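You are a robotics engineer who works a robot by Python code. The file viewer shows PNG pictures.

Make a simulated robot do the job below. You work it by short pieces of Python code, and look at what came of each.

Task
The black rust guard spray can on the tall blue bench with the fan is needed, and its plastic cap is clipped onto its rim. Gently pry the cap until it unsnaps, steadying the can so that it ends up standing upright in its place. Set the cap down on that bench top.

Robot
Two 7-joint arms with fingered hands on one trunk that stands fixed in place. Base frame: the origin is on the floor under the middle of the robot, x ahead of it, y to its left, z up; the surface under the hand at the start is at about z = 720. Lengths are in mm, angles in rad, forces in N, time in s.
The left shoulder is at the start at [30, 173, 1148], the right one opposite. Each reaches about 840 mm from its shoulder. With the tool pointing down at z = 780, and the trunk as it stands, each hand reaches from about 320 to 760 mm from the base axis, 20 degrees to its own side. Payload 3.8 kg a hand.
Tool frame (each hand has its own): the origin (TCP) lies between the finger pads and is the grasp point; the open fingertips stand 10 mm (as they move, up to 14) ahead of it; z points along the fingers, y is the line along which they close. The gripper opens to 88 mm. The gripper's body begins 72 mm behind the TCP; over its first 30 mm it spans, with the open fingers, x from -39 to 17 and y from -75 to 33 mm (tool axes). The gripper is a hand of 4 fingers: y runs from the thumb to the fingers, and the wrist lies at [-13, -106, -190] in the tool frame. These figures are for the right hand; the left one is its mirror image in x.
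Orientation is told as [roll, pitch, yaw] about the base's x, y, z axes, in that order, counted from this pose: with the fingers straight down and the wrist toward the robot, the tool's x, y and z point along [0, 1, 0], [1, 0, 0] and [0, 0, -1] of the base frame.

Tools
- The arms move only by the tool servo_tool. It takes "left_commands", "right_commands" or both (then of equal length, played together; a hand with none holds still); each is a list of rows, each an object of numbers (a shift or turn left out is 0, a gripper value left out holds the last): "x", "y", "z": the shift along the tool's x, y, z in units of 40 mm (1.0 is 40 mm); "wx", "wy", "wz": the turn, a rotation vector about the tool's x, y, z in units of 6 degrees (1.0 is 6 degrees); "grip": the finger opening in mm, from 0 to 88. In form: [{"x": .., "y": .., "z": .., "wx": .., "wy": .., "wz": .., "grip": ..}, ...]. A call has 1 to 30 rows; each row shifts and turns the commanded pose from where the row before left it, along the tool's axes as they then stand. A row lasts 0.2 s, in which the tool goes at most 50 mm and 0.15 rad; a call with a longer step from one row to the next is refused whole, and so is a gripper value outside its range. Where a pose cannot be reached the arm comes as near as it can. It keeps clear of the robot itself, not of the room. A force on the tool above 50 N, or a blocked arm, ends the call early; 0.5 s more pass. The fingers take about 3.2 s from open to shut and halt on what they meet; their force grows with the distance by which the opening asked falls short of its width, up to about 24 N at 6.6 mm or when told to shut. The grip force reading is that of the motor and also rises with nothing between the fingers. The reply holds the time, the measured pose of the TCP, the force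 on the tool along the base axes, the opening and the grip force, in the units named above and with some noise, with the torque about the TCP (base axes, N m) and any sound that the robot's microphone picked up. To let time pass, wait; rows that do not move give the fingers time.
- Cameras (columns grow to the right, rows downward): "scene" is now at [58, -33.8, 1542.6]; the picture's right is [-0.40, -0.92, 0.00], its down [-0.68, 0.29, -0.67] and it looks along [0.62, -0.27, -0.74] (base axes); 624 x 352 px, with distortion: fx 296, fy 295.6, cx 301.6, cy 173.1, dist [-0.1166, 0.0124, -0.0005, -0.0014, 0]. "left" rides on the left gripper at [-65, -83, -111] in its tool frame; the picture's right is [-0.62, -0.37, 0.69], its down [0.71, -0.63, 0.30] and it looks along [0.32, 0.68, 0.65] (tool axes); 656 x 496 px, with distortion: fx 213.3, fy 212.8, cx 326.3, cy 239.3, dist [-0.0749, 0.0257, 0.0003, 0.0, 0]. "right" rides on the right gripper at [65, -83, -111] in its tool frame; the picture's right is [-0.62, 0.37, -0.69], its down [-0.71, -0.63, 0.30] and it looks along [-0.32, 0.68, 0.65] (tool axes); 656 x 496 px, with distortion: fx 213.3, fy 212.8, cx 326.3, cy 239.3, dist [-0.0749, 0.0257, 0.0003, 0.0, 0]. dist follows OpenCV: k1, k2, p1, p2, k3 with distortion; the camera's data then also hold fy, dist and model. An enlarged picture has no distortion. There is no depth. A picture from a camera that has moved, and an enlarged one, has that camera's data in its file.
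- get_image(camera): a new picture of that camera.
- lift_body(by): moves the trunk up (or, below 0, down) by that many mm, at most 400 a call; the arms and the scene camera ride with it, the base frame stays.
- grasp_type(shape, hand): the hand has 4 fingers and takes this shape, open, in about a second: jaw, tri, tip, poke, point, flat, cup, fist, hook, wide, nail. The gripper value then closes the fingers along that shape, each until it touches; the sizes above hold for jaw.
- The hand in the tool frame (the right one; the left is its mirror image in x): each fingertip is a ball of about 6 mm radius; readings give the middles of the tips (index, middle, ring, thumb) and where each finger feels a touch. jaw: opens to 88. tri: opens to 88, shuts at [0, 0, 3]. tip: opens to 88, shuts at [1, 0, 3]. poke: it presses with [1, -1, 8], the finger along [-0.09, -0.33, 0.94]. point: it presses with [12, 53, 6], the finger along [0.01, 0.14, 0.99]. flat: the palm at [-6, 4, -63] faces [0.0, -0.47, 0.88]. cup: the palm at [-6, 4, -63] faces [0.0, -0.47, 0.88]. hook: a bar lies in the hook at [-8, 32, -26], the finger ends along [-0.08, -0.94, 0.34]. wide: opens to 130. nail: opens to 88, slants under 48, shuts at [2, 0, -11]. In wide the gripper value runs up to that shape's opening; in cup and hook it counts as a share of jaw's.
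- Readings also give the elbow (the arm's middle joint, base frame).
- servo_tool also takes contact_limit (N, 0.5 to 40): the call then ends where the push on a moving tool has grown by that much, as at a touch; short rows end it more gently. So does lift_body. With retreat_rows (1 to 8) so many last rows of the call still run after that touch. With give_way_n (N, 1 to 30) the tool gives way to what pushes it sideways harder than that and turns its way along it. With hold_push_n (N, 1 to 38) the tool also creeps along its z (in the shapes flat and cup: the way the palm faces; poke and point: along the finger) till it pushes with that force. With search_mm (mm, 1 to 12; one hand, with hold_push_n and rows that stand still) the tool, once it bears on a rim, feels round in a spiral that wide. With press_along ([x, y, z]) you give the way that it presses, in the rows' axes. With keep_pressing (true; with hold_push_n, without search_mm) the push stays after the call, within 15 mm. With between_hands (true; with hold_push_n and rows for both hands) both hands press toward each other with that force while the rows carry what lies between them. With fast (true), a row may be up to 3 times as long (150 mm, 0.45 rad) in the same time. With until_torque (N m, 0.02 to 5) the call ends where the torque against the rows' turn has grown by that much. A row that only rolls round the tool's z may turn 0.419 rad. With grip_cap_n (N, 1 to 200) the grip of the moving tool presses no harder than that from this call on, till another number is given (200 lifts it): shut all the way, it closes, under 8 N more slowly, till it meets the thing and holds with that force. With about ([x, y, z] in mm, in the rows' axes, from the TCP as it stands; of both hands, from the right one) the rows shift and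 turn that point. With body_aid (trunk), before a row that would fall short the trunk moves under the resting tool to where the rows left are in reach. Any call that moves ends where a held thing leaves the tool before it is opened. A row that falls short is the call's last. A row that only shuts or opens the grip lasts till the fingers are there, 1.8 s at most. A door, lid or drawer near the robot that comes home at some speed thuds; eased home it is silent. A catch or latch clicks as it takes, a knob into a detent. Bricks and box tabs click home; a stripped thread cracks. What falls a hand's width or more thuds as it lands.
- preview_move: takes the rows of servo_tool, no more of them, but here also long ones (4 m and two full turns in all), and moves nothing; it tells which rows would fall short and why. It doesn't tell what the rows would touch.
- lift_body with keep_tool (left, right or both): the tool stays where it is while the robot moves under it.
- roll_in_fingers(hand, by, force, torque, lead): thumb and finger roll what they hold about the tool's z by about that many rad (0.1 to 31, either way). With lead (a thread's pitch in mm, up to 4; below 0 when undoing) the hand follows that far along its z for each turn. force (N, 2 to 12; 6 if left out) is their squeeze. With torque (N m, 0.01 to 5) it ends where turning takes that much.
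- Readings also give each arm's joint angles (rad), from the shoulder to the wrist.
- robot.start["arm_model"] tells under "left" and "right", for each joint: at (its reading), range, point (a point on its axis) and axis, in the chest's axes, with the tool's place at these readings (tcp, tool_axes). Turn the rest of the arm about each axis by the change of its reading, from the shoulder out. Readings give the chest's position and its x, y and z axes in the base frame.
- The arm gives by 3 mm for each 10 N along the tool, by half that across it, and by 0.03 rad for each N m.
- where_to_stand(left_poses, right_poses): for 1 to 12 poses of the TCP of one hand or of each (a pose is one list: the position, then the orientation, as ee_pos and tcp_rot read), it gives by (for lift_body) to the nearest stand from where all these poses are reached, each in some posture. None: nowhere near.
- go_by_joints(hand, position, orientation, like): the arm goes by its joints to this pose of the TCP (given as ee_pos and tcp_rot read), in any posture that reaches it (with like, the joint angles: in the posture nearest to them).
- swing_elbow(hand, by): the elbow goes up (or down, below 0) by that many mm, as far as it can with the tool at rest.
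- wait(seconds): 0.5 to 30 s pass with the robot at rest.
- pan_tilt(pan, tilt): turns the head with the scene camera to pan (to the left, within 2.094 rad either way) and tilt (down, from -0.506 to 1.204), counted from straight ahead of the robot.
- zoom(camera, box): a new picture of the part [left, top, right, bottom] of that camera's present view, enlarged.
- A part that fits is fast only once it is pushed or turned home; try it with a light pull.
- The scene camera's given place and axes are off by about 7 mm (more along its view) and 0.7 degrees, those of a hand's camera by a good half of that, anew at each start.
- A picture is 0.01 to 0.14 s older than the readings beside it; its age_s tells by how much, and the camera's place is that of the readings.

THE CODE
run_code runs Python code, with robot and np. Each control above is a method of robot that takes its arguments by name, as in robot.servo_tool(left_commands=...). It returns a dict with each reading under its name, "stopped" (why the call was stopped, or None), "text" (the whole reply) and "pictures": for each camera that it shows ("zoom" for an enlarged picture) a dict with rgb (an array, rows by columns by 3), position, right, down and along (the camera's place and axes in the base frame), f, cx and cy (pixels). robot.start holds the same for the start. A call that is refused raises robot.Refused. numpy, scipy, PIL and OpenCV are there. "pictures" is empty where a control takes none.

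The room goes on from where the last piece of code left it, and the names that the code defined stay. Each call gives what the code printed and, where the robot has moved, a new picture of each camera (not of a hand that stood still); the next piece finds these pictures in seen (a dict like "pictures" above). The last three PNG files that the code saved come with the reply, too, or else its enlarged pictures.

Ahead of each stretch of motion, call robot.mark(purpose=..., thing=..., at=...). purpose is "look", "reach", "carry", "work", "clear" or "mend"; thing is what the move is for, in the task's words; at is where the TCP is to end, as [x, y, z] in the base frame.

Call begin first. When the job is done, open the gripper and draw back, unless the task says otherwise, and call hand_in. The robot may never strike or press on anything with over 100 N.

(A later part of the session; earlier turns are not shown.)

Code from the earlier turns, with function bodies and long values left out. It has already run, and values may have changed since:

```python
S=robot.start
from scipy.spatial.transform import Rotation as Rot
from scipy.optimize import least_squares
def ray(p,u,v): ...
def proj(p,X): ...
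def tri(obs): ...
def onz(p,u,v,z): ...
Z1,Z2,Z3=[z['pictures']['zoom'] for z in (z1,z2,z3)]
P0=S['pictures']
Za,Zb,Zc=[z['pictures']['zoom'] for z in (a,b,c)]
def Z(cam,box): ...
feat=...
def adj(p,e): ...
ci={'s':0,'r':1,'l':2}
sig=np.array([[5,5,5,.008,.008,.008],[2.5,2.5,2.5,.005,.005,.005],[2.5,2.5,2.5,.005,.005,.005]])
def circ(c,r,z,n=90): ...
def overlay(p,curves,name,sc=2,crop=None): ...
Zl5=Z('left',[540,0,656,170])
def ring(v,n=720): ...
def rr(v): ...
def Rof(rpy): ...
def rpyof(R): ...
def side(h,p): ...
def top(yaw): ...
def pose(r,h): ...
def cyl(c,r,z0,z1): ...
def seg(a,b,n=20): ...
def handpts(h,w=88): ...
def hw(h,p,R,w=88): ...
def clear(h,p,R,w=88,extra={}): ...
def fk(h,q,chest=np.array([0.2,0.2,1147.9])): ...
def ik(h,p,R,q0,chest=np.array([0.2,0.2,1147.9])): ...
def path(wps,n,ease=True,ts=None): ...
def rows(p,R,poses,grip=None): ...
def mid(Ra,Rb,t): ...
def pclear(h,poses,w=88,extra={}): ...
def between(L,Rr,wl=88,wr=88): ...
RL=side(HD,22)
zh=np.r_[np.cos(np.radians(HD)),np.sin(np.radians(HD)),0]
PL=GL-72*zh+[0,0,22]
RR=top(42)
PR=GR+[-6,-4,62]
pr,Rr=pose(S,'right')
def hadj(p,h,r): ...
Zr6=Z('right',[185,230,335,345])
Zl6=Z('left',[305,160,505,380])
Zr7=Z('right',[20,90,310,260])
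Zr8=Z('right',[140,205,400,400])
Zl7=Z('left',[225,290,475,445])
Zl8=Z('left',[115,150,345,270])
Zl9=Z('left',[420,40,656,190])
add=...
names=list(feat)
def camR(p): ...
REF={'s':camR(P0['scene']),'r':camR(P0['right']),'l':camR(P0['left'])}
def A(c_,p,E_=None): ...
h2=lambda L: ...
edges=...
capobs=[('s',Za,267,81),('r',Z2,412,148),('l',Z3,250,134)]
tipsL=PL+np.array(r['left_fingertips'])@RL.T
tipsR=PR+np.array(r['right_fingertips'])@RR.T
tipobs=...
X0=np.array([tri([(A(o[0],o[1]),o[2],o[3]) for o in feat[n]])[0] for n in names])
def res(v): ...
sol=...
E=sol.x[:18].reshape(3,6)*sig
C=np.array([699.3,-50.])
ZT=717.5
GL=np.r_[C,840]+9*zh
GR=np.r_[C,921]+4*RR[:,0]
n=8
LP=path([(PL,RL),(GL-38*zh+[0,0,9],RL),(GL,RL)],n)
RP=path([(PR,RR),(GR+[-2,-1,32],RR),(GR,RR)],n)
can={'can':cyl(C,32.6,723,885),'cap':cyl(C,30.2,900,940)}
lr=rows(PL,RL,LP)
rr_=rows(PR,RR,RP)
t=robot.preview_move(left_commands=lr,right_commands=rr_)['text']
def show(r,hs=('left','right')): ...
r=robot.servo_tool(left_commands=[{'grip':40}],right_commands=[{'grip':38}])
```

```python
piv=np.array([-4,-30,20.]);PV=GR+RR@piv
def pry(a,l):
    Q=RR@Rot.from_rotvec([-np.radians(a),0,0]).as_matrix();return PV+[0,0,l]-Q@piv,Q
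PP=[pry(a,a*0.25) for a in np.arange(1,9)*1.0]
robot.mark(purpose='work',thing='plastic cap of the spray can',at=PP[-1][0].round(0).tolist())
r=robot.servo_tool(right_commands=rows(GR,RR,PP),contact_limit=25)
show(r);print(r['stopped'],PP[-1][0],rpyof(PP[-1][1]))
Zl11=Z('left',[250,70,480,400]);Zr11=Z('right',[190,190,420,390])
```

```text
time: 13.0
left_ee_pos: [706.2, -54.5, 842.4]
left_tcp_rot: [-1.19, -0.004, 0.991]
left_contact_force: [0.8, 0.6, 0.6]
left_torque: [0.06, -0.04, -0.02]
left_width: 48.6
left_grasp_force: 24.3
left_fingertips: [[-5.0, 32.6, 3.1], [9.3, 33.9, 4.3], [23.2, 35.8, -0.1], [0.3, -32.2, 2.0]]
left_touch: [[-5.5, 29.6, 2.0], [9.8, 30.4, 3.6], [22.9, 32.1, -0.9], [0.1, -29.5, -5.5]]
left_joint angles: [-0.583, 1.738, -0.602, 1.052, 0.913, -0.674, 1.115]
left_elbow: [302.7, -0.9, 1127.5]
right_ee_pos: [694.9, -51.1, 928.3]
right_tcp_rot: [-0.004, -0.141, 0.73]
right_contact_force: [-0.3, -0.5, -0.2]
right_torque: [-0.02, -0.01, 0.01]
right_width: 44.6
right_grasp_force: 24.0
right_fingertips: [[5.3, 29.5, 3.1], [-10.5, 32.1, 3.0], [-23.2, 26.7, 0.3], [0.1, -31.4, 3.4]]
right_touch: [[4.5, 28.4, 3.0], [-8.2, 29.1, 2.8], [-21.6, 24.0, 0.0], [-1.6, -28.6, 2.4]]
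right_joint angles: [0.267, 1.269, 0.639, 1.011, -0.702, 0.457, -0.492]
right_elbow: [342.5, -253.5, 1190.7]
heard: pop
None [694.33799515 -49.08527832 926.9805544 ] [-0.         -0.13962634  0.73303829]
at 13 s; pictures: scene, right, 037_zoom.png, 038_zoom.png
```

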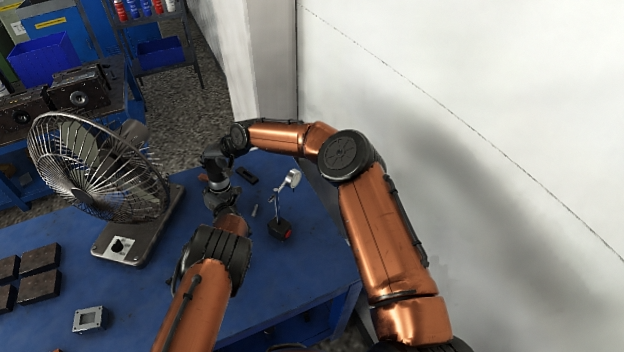

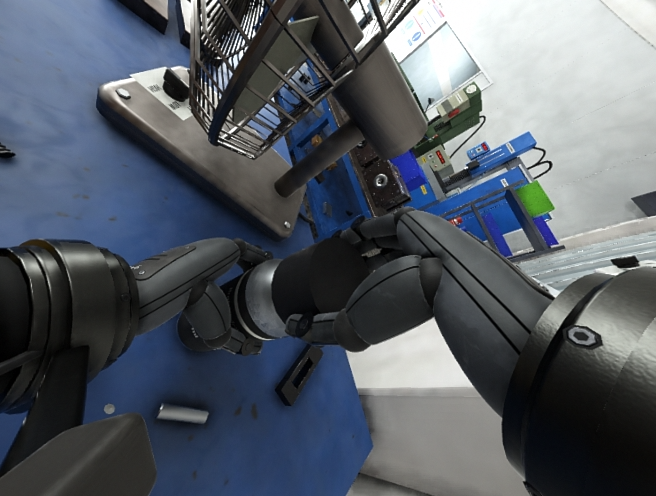

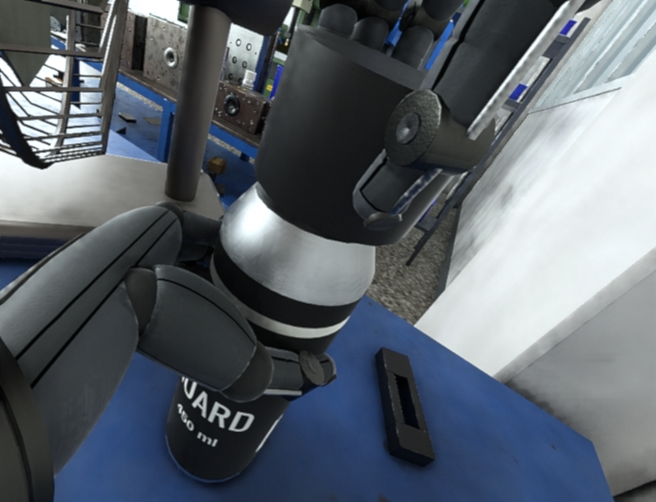

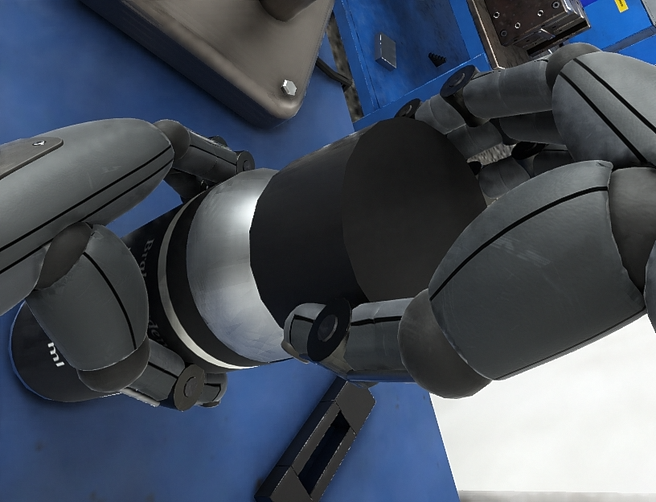

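```python
r2=r
Zs5=Z('scene',[230,180,440,352])
print('wall-floor',[onz(A('s',P0['scene']),u,v,0) for u,v in[(358,315),(380,350)]],[onz(A('r',P0['right']),u,v,0) for u,v in[(158,428),(106,494)]])
def simik(h,poses,q,W=np.ones(7)):
    q=np.array(q,float);out=[]
    for p,R in poses:
        for it in range(6):
            a,b,pts=fk(h,q);e=np.r_[p-a,300*Rot.from_matrix(R@b.T).as_rotvec()]
            J=np.zeros((6,7))
            for j in range(7):
                d=q.copy();d[j]+=1e-4;a2,b2,_=fk(h,d);J[:,j]=np.r_[a2-a,300*Rot.from_matrix(b2@b.T).as_rotvec()]/1e-4
            Wi=np.diag(1/W);q=q+0.7*Wi@J.T@np.linalg.solve(J@Wi@J.T+np.eye(6),e)
        out.append((q.copy(),fk(h,q)[2]))
    return out
RP0=path([(pr,Rr),(np.array([610,-95,1040.]),mid(Rr,RR,.68)),(PR,RR)],18)
o=simik('right',RP0+RP+PP,S['right_joint angles'])
for i in(17,25,33):print(o[i][0].round(2),o[i][1][3].round(0))
for yw,spot in((0,(420,-195)),(15,(420,-195)),(-15,(420,-205))):
    RS=top(yw);GS=np.r_[spot,ZT+20.5]
    UP=np.r_[GR[:2]+[-2,-2],978]
    a=path([PP[-1],(UP,mid(PP[-1][1],RR,.3))],5)
    b=path([a[-1],(np.array([630,-95,1030.]),mid(RR,RS,.3)),(np.array([470,-180,1005.]),mid(RR,RS,.85)),(GS+[0,0,130],RS),(GS+[0,0,15],RS)],20)
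    o=simik('right',a+b,r['right_joint angles'])
    print(yw,[x[1][3].round(0).tolist() for x in o[4::4]],o[-1][0].round(2),pclear('right',a+b,58),between([(GL,RL)]*25,a+b,60,58))
    print(robot.preview_move(right_commands=rows(*PP[-1],a+b))['text'])
```

```text
wall-floor [array([ 357.6, -478.5,    0. ]), array([ 166.8, -487.2,    0. ])] [array([ 204.5, -484.1,    0. ]), array([  53.2, -477.4,    0. ])]
[ 0.18  1.17  0.62  0.95 -0.71  0.71 -0.4 ] [ 337. -239. 1229.]
[ 0.17  1.34  0.62  0.79 -0.72  0.68 -0.48] [ 349. -220. 1179.]
[ 0.27  1.28  0.66  1.   -0.73  0.47 -0.49] [ 341. -257. 1188.]
0 [[338.0, -248.0, 1219.0], [296.0, -270.0, 1307.0], [204.0, -268.0, 1405.0], [217.0, -131.0, 1410.0], [305.0, -78.0, 1292.0], [332.0, -73.0, 1210.0]] [-0.44  1.42 -0.79  2.17 -0.28 -0.94  0.61] {'fan': 84, 'pin': 147, 'bush': 122, 'tub': 169, 'gauge': 37, 'wall': 142} 33
every row is in reach
right fingertips at the last pose, as now bent (base frame): [[450.0, -190.0, 750.0], [452.0, -205.0, 750.0], [447.0, -218.0, 753.0], [388.0, -195.0, 750.0]]
15 [[338.0, -248.0, 1219.0], [298.0, -277.0, 1298.0], [207.0, -302.0, 1387.0], [206.0, -237.0, 1413.0], [305.0, -198.0, 1319.0], [341.0, -192.0, 1239.0]] [-0.1   1.19 -0.54  2.14 -0.45 -0.86  0.1 ] {'fan': 84, 'pin': 147, 'bush': 115, 'tub': 195, 'gauge': 36, 'wall': 117} 33
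every row is in reach
right fingertips at the last pose, as now bent (base frame): [[447.0, -183.0, 750.0], [453.0, -197.0, 750.0], [452.0, -210.0, 753.0], [389.0, -203.0, 750.0]]
-15 [[338.0, -248.0, 1219.0], [293.0, -261.0, 1316.0], [202.0, -228.0, 1418.0], [216.0, -50.0, 1384.0], [285.0, -3.0, 1254.0], [303.0, 0.0, 1174.0]] [-0.65  1.61 -0.93  2.18 -0.19 -0.86  1.07] {'fan': 84, 'pin': 147, 'bush': 124, 'tub': 152, 'gauge': 41, 'wall': 146} 33
every row is in reach
right fingertips at the last pose, as now bent (base frame): [[450.0, -208.0, 750.0], [448.0, -223.0, 750.0], [440.0, -234.0, 753.0], [389.0, -197.0, 750.0]]
at 13 s; pictures: scene, 040_zoom.png
```

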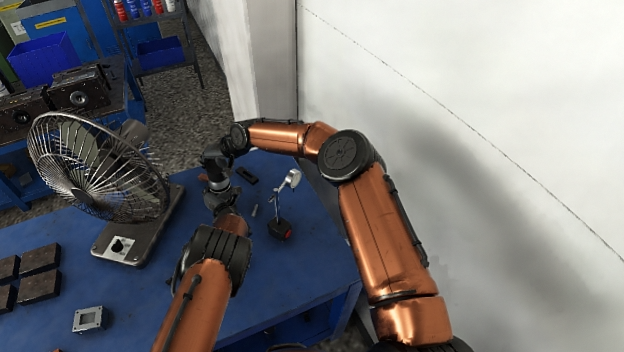

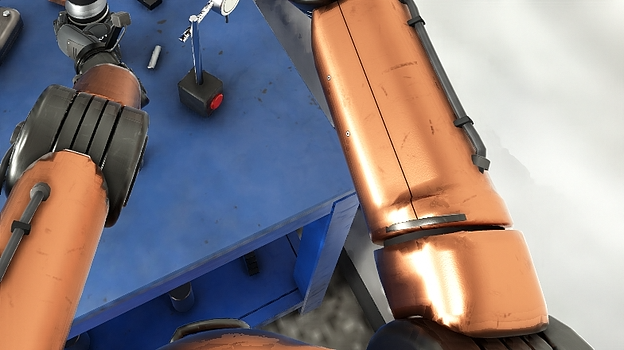

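```python
RS=top(24);GS=np.r_[425,-200,ZT+20.5]
UP=np.r_[GR[:2]+[-2,-2],972]
a=[(PP[-1][0]+(UP-PP[-1][0])*t,mid(PP[-1][1],RR,.25*t)) for t in(.12,.34,.64,1)]
b=path([a[-1],(UP+[-14,-9,34],mid(a[-1][1],RS,.1)),(np.array([615,-103,1032.]),mid(a[-1][1],RS,.4)),(np.array([470,-180,1000.]),mid(a[-1][1],RS,.85)),(GS+[0,0,130],RS),(GS+[0,0,14],RS)],400,ease=False)
st=np.r_[22,28,[35]*11,30,24,17,9];idx=np.round(np.cumsum(st)/st.sum()*400).astype(int)-1
b=[b[i] for i in idx];CP=a+b
o=simik('right',CP,r['right_joint angles'])
print(np.array([p for p,_ in CP]).round(0).tolist())
el=np.array([x[1][3] for x in o]);print(el.min(0),el[-1],pclear('right',CP,58),between([(GL,RL)]*len(CP),CP,60,58))
cr=rows(*PP[-1],CP);t=robot.preview_move(right_commands=cr)['text'];print(t)
if 'every row' in t and el[:,1].min()>-370:
    robot.mark(purpose='carry',thing='plastic cap of the spray can',at=GS.round(0).tolist())
    r=robot.servo_tool(right_commands=cr);show(r);print(r['stopped'])
```

```text
[[694.0, -49.0, 932.0], [694.0, -49.0, 942.0], [695.0, -49.0, 956.0], [695.0, -49.0, 972.0], [687.0, -54.0, 994.0], [672.0, -64.0, 1015.0], [644.0, -84.0, 1028.0], [610.0, -106.0, 1032.0], [574.0, -127.0, 1034.0], [538.0, -147.0, 1031.0], [506.0, -163.0, 1023.0], [479.0, -176.0, 1008.0], [457.0, -186.0, 983.0], [442.0, -193.0, 951.0], [431.0, -197.0, 914.0], [426.0, -200.0, 874.0], [423.0, -201.0, 836.0], [423.0, -201.0, 804.0], [424.0, -200.0, 779.0], [425.0, -200.0, 761.0], [425.0, -200.0, 752.0]]
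[ 179.94807578 -322.82214194 1193.21003645] [ 321.72732229 -280.95244737 1240.21205828] {'fan': 84, 'pin': 145, 'bush': 115, 'tub': 196, 'gauge': 30, 'wall': 97} 32
every row is in reach
right fingertips at the last pose, as now bent (base frame): [[450.0, -183.0, 749.0], [458.0, -196.0, 749.0], [459.0, -210.0, 752.0], [396.0, -213.0, 749.0]]
time: 17.9
left_ee_pos: [706.1, -54.6, 842.4]
left_tcp_rot: [-1.19, -0.004, 0.991]
left_contact_force: [0.4, -0.5, -0.4]
left_torque: [0.05, -0.01, 0.03]
left_width: 48.6
left_grasp_force: 23.8
left_fingertips: [[-5.0, 32.6, 3.1], [8.9, 33.9, 3.1], [23.2, 35.8, -0.1], [0.3, -32.2, 2.0]]
left_touch: [[-5.1, 29.4, 2.8], [9.3, 30.3, 2.2], [22.5, 31.5, -1.5], [-0.7, -30.5, -5.1]]
left_joint angles: [-0.583, 1.738, -0.602, 1.052, 0.913, -0.674, 1.115]
left_elbow: [302.7, -0.9, 1127.5]
right_ee_pos: [425.2, -199.6, 752.0]
right_tcp_rot: [-0.002, 0.001, 0.416]
right_contact_force: [0.4, 0.8, 0.2]
right_torque: [-0.01, 0.01, 0.0]
right_width: 44.6
right_grasp_force: 23.6
right_fingertips: [[5.3, 29.5, 3.1], [-10.5, 32.1, 3.0], [-23.7, 27.0, 0.4], [0.1, -31.4, 3.4]]
right_touch: [[3.6, 28.1, 3.4], [-7.3, 28.3, 2.7], [-22.3, 23.9, 0.1], [-1.7, -29.7, 3.3]]
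right_joint angles: [0.18, 1.082, -0.291, 2.082, -0.555, -0.691, -0.211]
right_elbow: [324.1, -273.5, 1239.9]
None
at 18 s; pictures: scene, right
```

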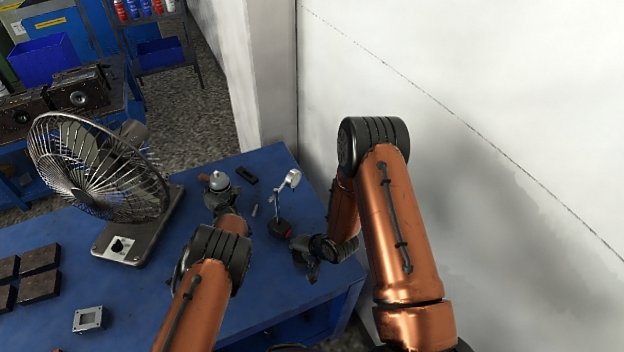

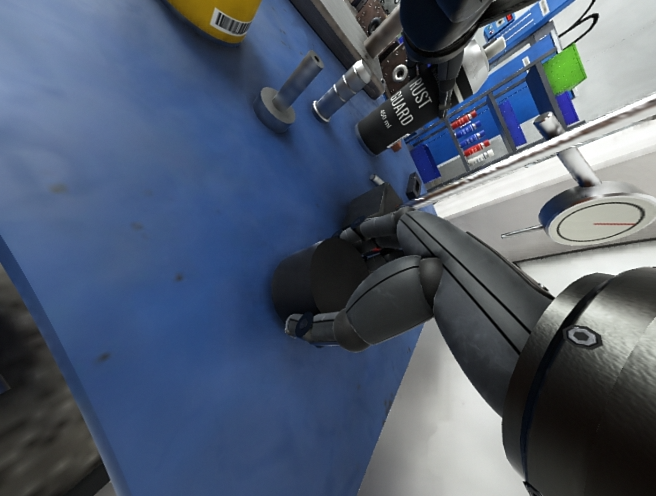

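```python
r=robot.servo_tool(right_commands=[{'z':d/40} for d in(4,4,3,2,2,2,2,2)],contact_limit=2.5)
show(r,('right',));print(r['stopped'])
Zr12=Z('right',[240,200,420,380])
```

```text
time: 19.6
right_ee_pos: [424.1, -199.8, 740.6]
right_tcp_rot: [-0.002, 0.001, 0.416]
right_contact_force: [0.5, -0.3, 0.1]
right_torque: [-0.01, 0.0, -0.02]
right_width: 44.6
right_grasp_force: 24.2
right_fingertips: [[5.3, 29.5, 3.1], [-10.5, 32.1, 3.0], [-22.4, 27.0, 0.8], [0.6, -32.3, 2.7]]
right_touch: [[4.1, 27.8, 3.4], [-7.8, 28.4, 2.6], [-22.0, 22.8, 0.1], [0.9, -28.8, 2.8]]
right_joint angles: [0.192, 1.119, -0.29, 2.054, -0.553, -0.702, -0.216]
right_elbow: [327.7, -275.0, 1229.3]
stopped in row 6 (right hand): the force on the tool changed by as much as was asked; the commanded pose now lies on the row's line, as far along as the tool got
stopped in row 6 (right hand): the force on the tool changed by as much as was asked; the commanded pose now lies on the row's line, as far along as the tool got
at 20 s; pictures: scene, right, 049_zoom.png
```

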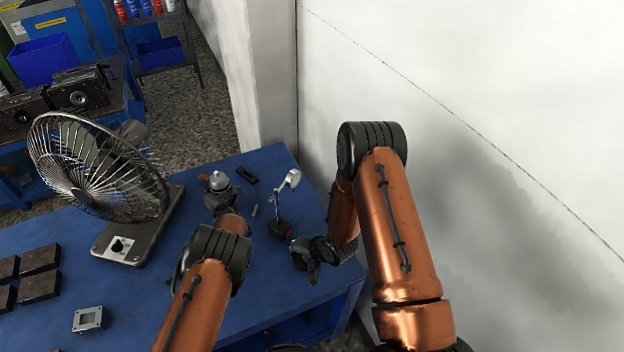

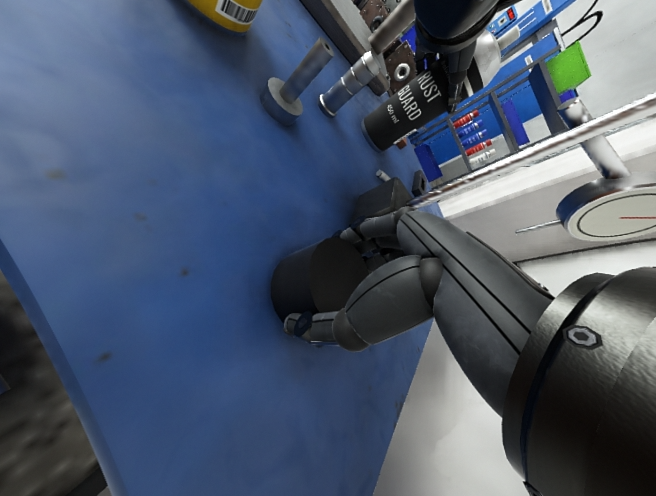

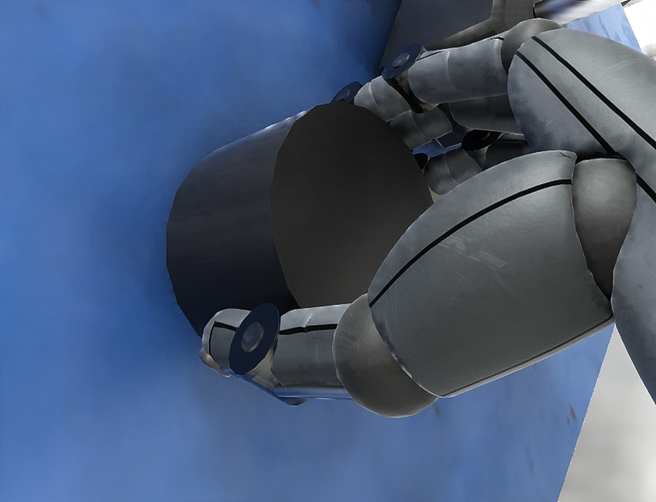

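```python
pS=np.array([425,-200,740.]);n=12
LE=np.array([545,35,935.])
LB=path([(GL,RL),(GL-40*zh+[0,0,6],RL),(GL-85*zh+[0,0,22],RL),(LE,RL)],n)
RB=path([(pS,RS),(pS+[0,0,50],RS),(pS+[-12,-14,130],RS)],n)
print(pclear('left',LB,86,extra=can),pclear('right',RB,76),between(LB,RB))
ol=simik('left',LB,r['left_joint angles']);orr=simik('right',RB,r['right_joint angles'])
print([x[1][3].round(0).tolist() for x in ol[2::3]],[x[1][3].round(0).tolist() for x in orr[2::3]])
lr=rows(GL,RL,LB);rr_=rows(pS,RS,RB)
t=robot.preview_move(left_commands=lr,right_commands=rr_)['text'];print(t)
dmin=min(np.linalg.norm(x[1][3]-y[1][3]) for x,y in zip(ol,orr));print(dmin)
if 'every row' in t and dmin>190 and min(x[1][3][1] for x in orr)>-380:
    robot.mark(purpose='clear',thing='rust guard spray can and its cap',at=RB[-1][0].round(0).tolist())
    r=robot.servo_tool(left_commands=[{'grip':86}],right_commands=[{'grip':76}])
    print(r['left_width'],r['right_width'],r.get('left_touch'),r.get('right_touch'),r.get('heard'))
    if r['left_width']>80 and r['right_width']>70:
        r=robot.servo_tool(left_commands=lr,right_commands=rr_);show(r);print(r['stopped'])
```

```text
{'fan': 40, 'pin': 35, 'bush': 57, 'tub': 57, 'gauge': 80, 'wall': 300, 'can': 8, 'cap': 33} {'fan': 325, 'pin': 168, 'bush': 109, 'tub': 193, 'gauge': 20, 'wall': 84} 109
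[[298.0, -9.0, 1156.0], [289.0, -13.0, 1202.0], [275.0, -14.0, 1249.0], [262.0, -11.0, 1279.0]] [[319.0, -276.0, 1255.0], [300.0, -279.0, 1293.0], [274.0, -286.0, 1329.0], [253.0, -292.0, 1351.0]]
every row is in reach
left fingertips at the last pose, as now bent (base frame): [[566.0, 60.0, 940.0], [563.0, 64.0, 927.0], [557.0, 70.0, 915.0], [528.0, 8.0, 936.0]]
right fingertips at the last pose, as now bent (base frame): [[438.0, -197.0, 866.0], [446.0, -210.0, 866.0], [447.0, -224.0, 869.0], [383.0, -226.0, 866.0]]
280.9165417322065
81.4 74.3 None None None
time: 24.0
left_ee_pos: [544.0, 33.9, 935.1]
left_tcp_rot: [-1.19, -0.003, 0.991]
left_contact_force: [0.4, -0.7, -0.2]
left_torque: [0.0, -0.02, -0.01]
left_width: 81.1
left_grasp_force: 0.0
left_fingertips: [[-5.3, 48.7, 2.6], [8.8, 48.4, 2.4], [22.9, 49.2, -0.5], [0.1, -49.0, 0.9]]
left_joint angles: [-0.824, 1.297, -0.613, 2.122, 0.545, -1.11, 1.6]
left_elbow: [262.4, -9.5, 1279.5]
right_ee_pos: [414.1, -213.8, 870.0]
right_tcp_rot: [-0.002, 0.001, 0.416]
right_contact_force: [-1.1, 0.9, 0.2]
right_torque: [-0.01, -0.01, 0.0]
right_width: 73.8
right_grasp_force: 0.0
right_fingertips: [[4.9, 44.1, 2.8], [-10.0, 44.2, 3.3], [-23.1, 44.0, 1.4], [0.2, -44.8, 1.9]]
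right_joint angles: [0.15, 0.675, -0.269, 2.297, -0.654, -0.492, -0.152]
right_elbow: [251.6, -291.3, 1349.7]
None
at 24 s; pictures: scene, right, left
```

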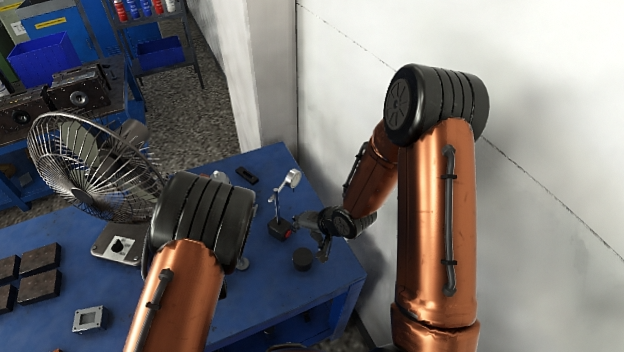

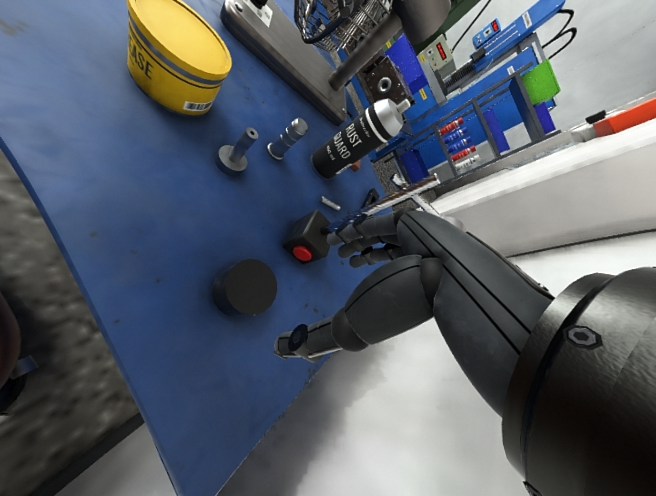

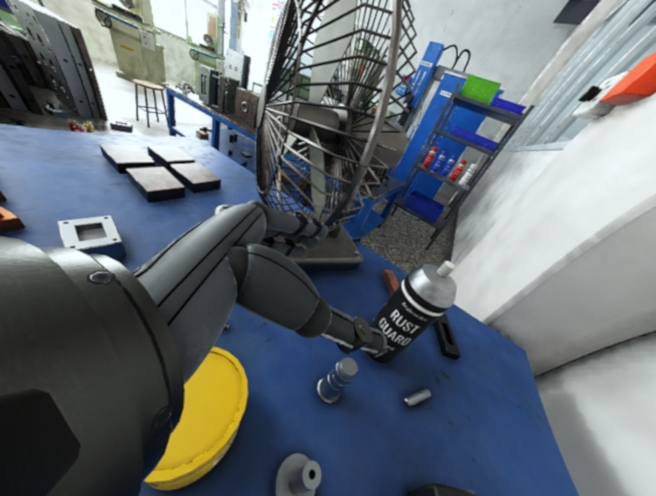

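```python
Zr13=Z('right',[195,80,440,330]);Zl13=Z('left',[300,240,490,420])
cs=[circ(C,32.6,880),circ(C,32,719),circ((426.6,-203.7),30.2,757.5)]
overlay(A('r',Zr13),cs,'a.png',2);overlay(A('l',Zl13),cs[:2],'b.png',2)
```

```text
at 24 s; pictures: a.png, b.png
```

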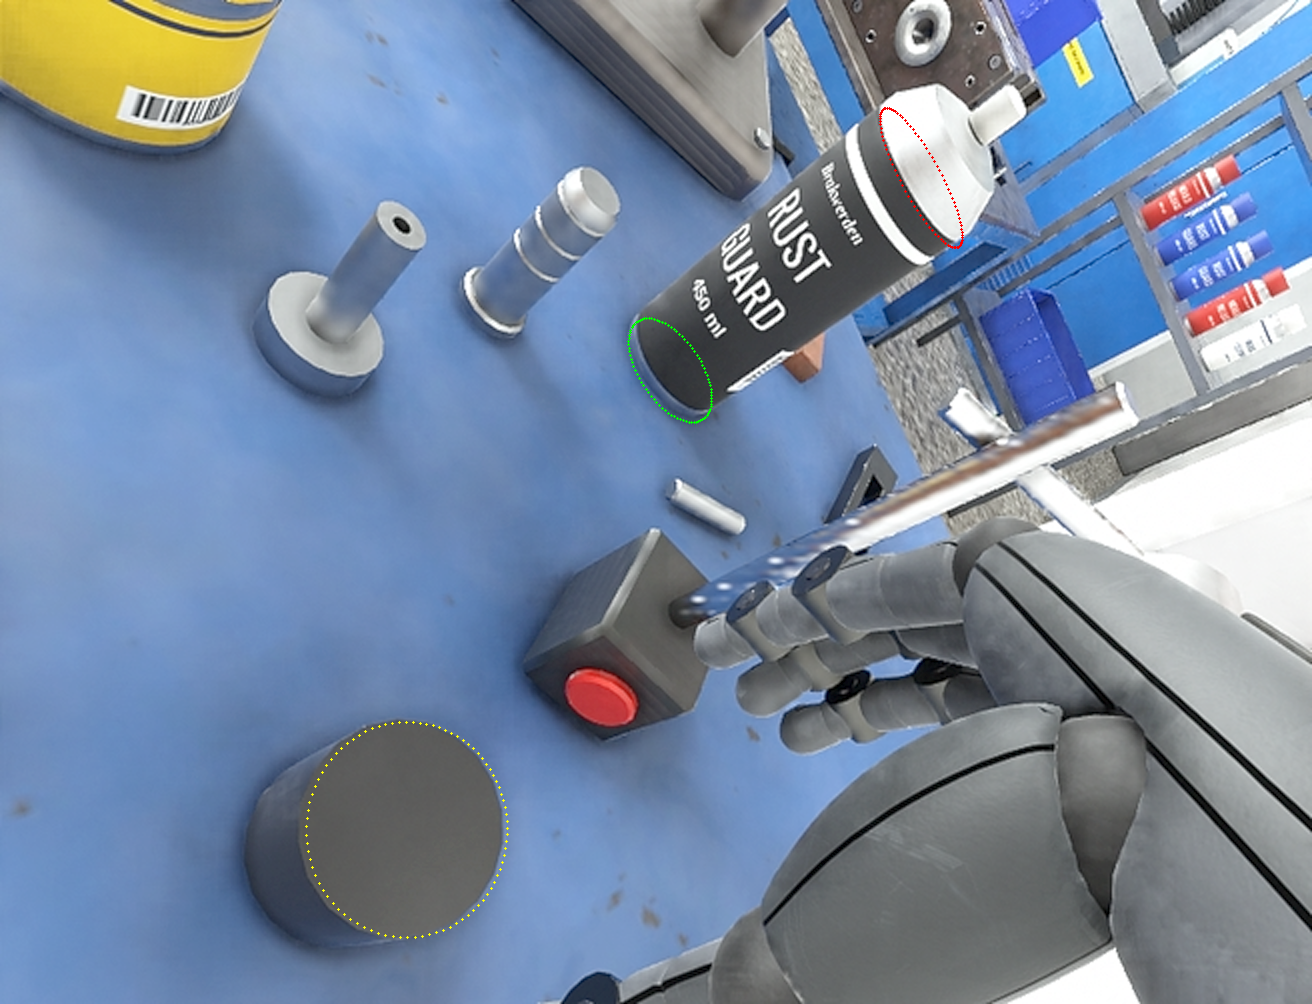

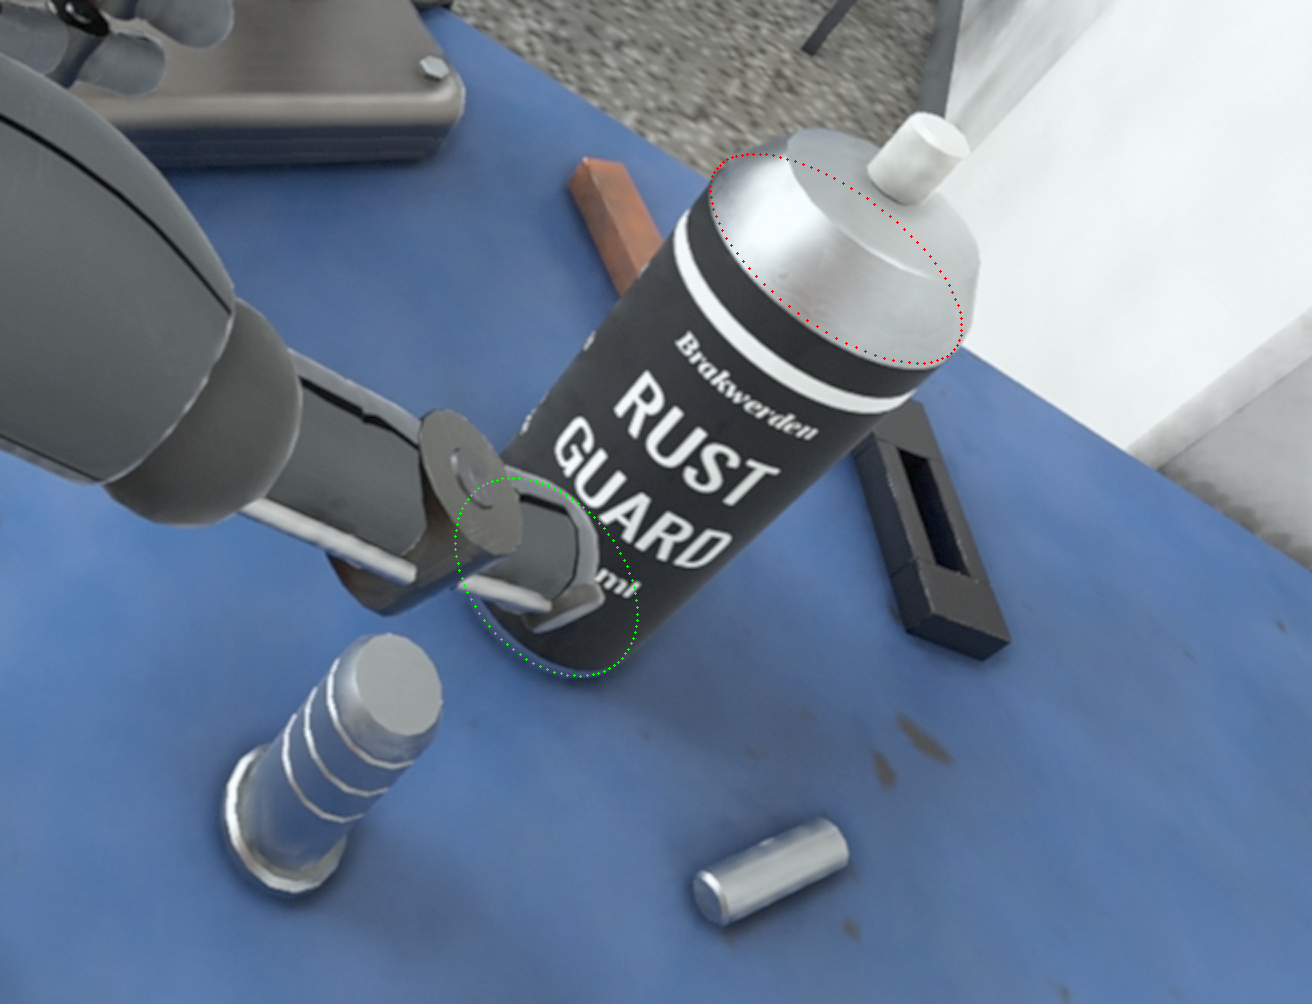

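Request:
hand_in()

```text
Handed in.
```

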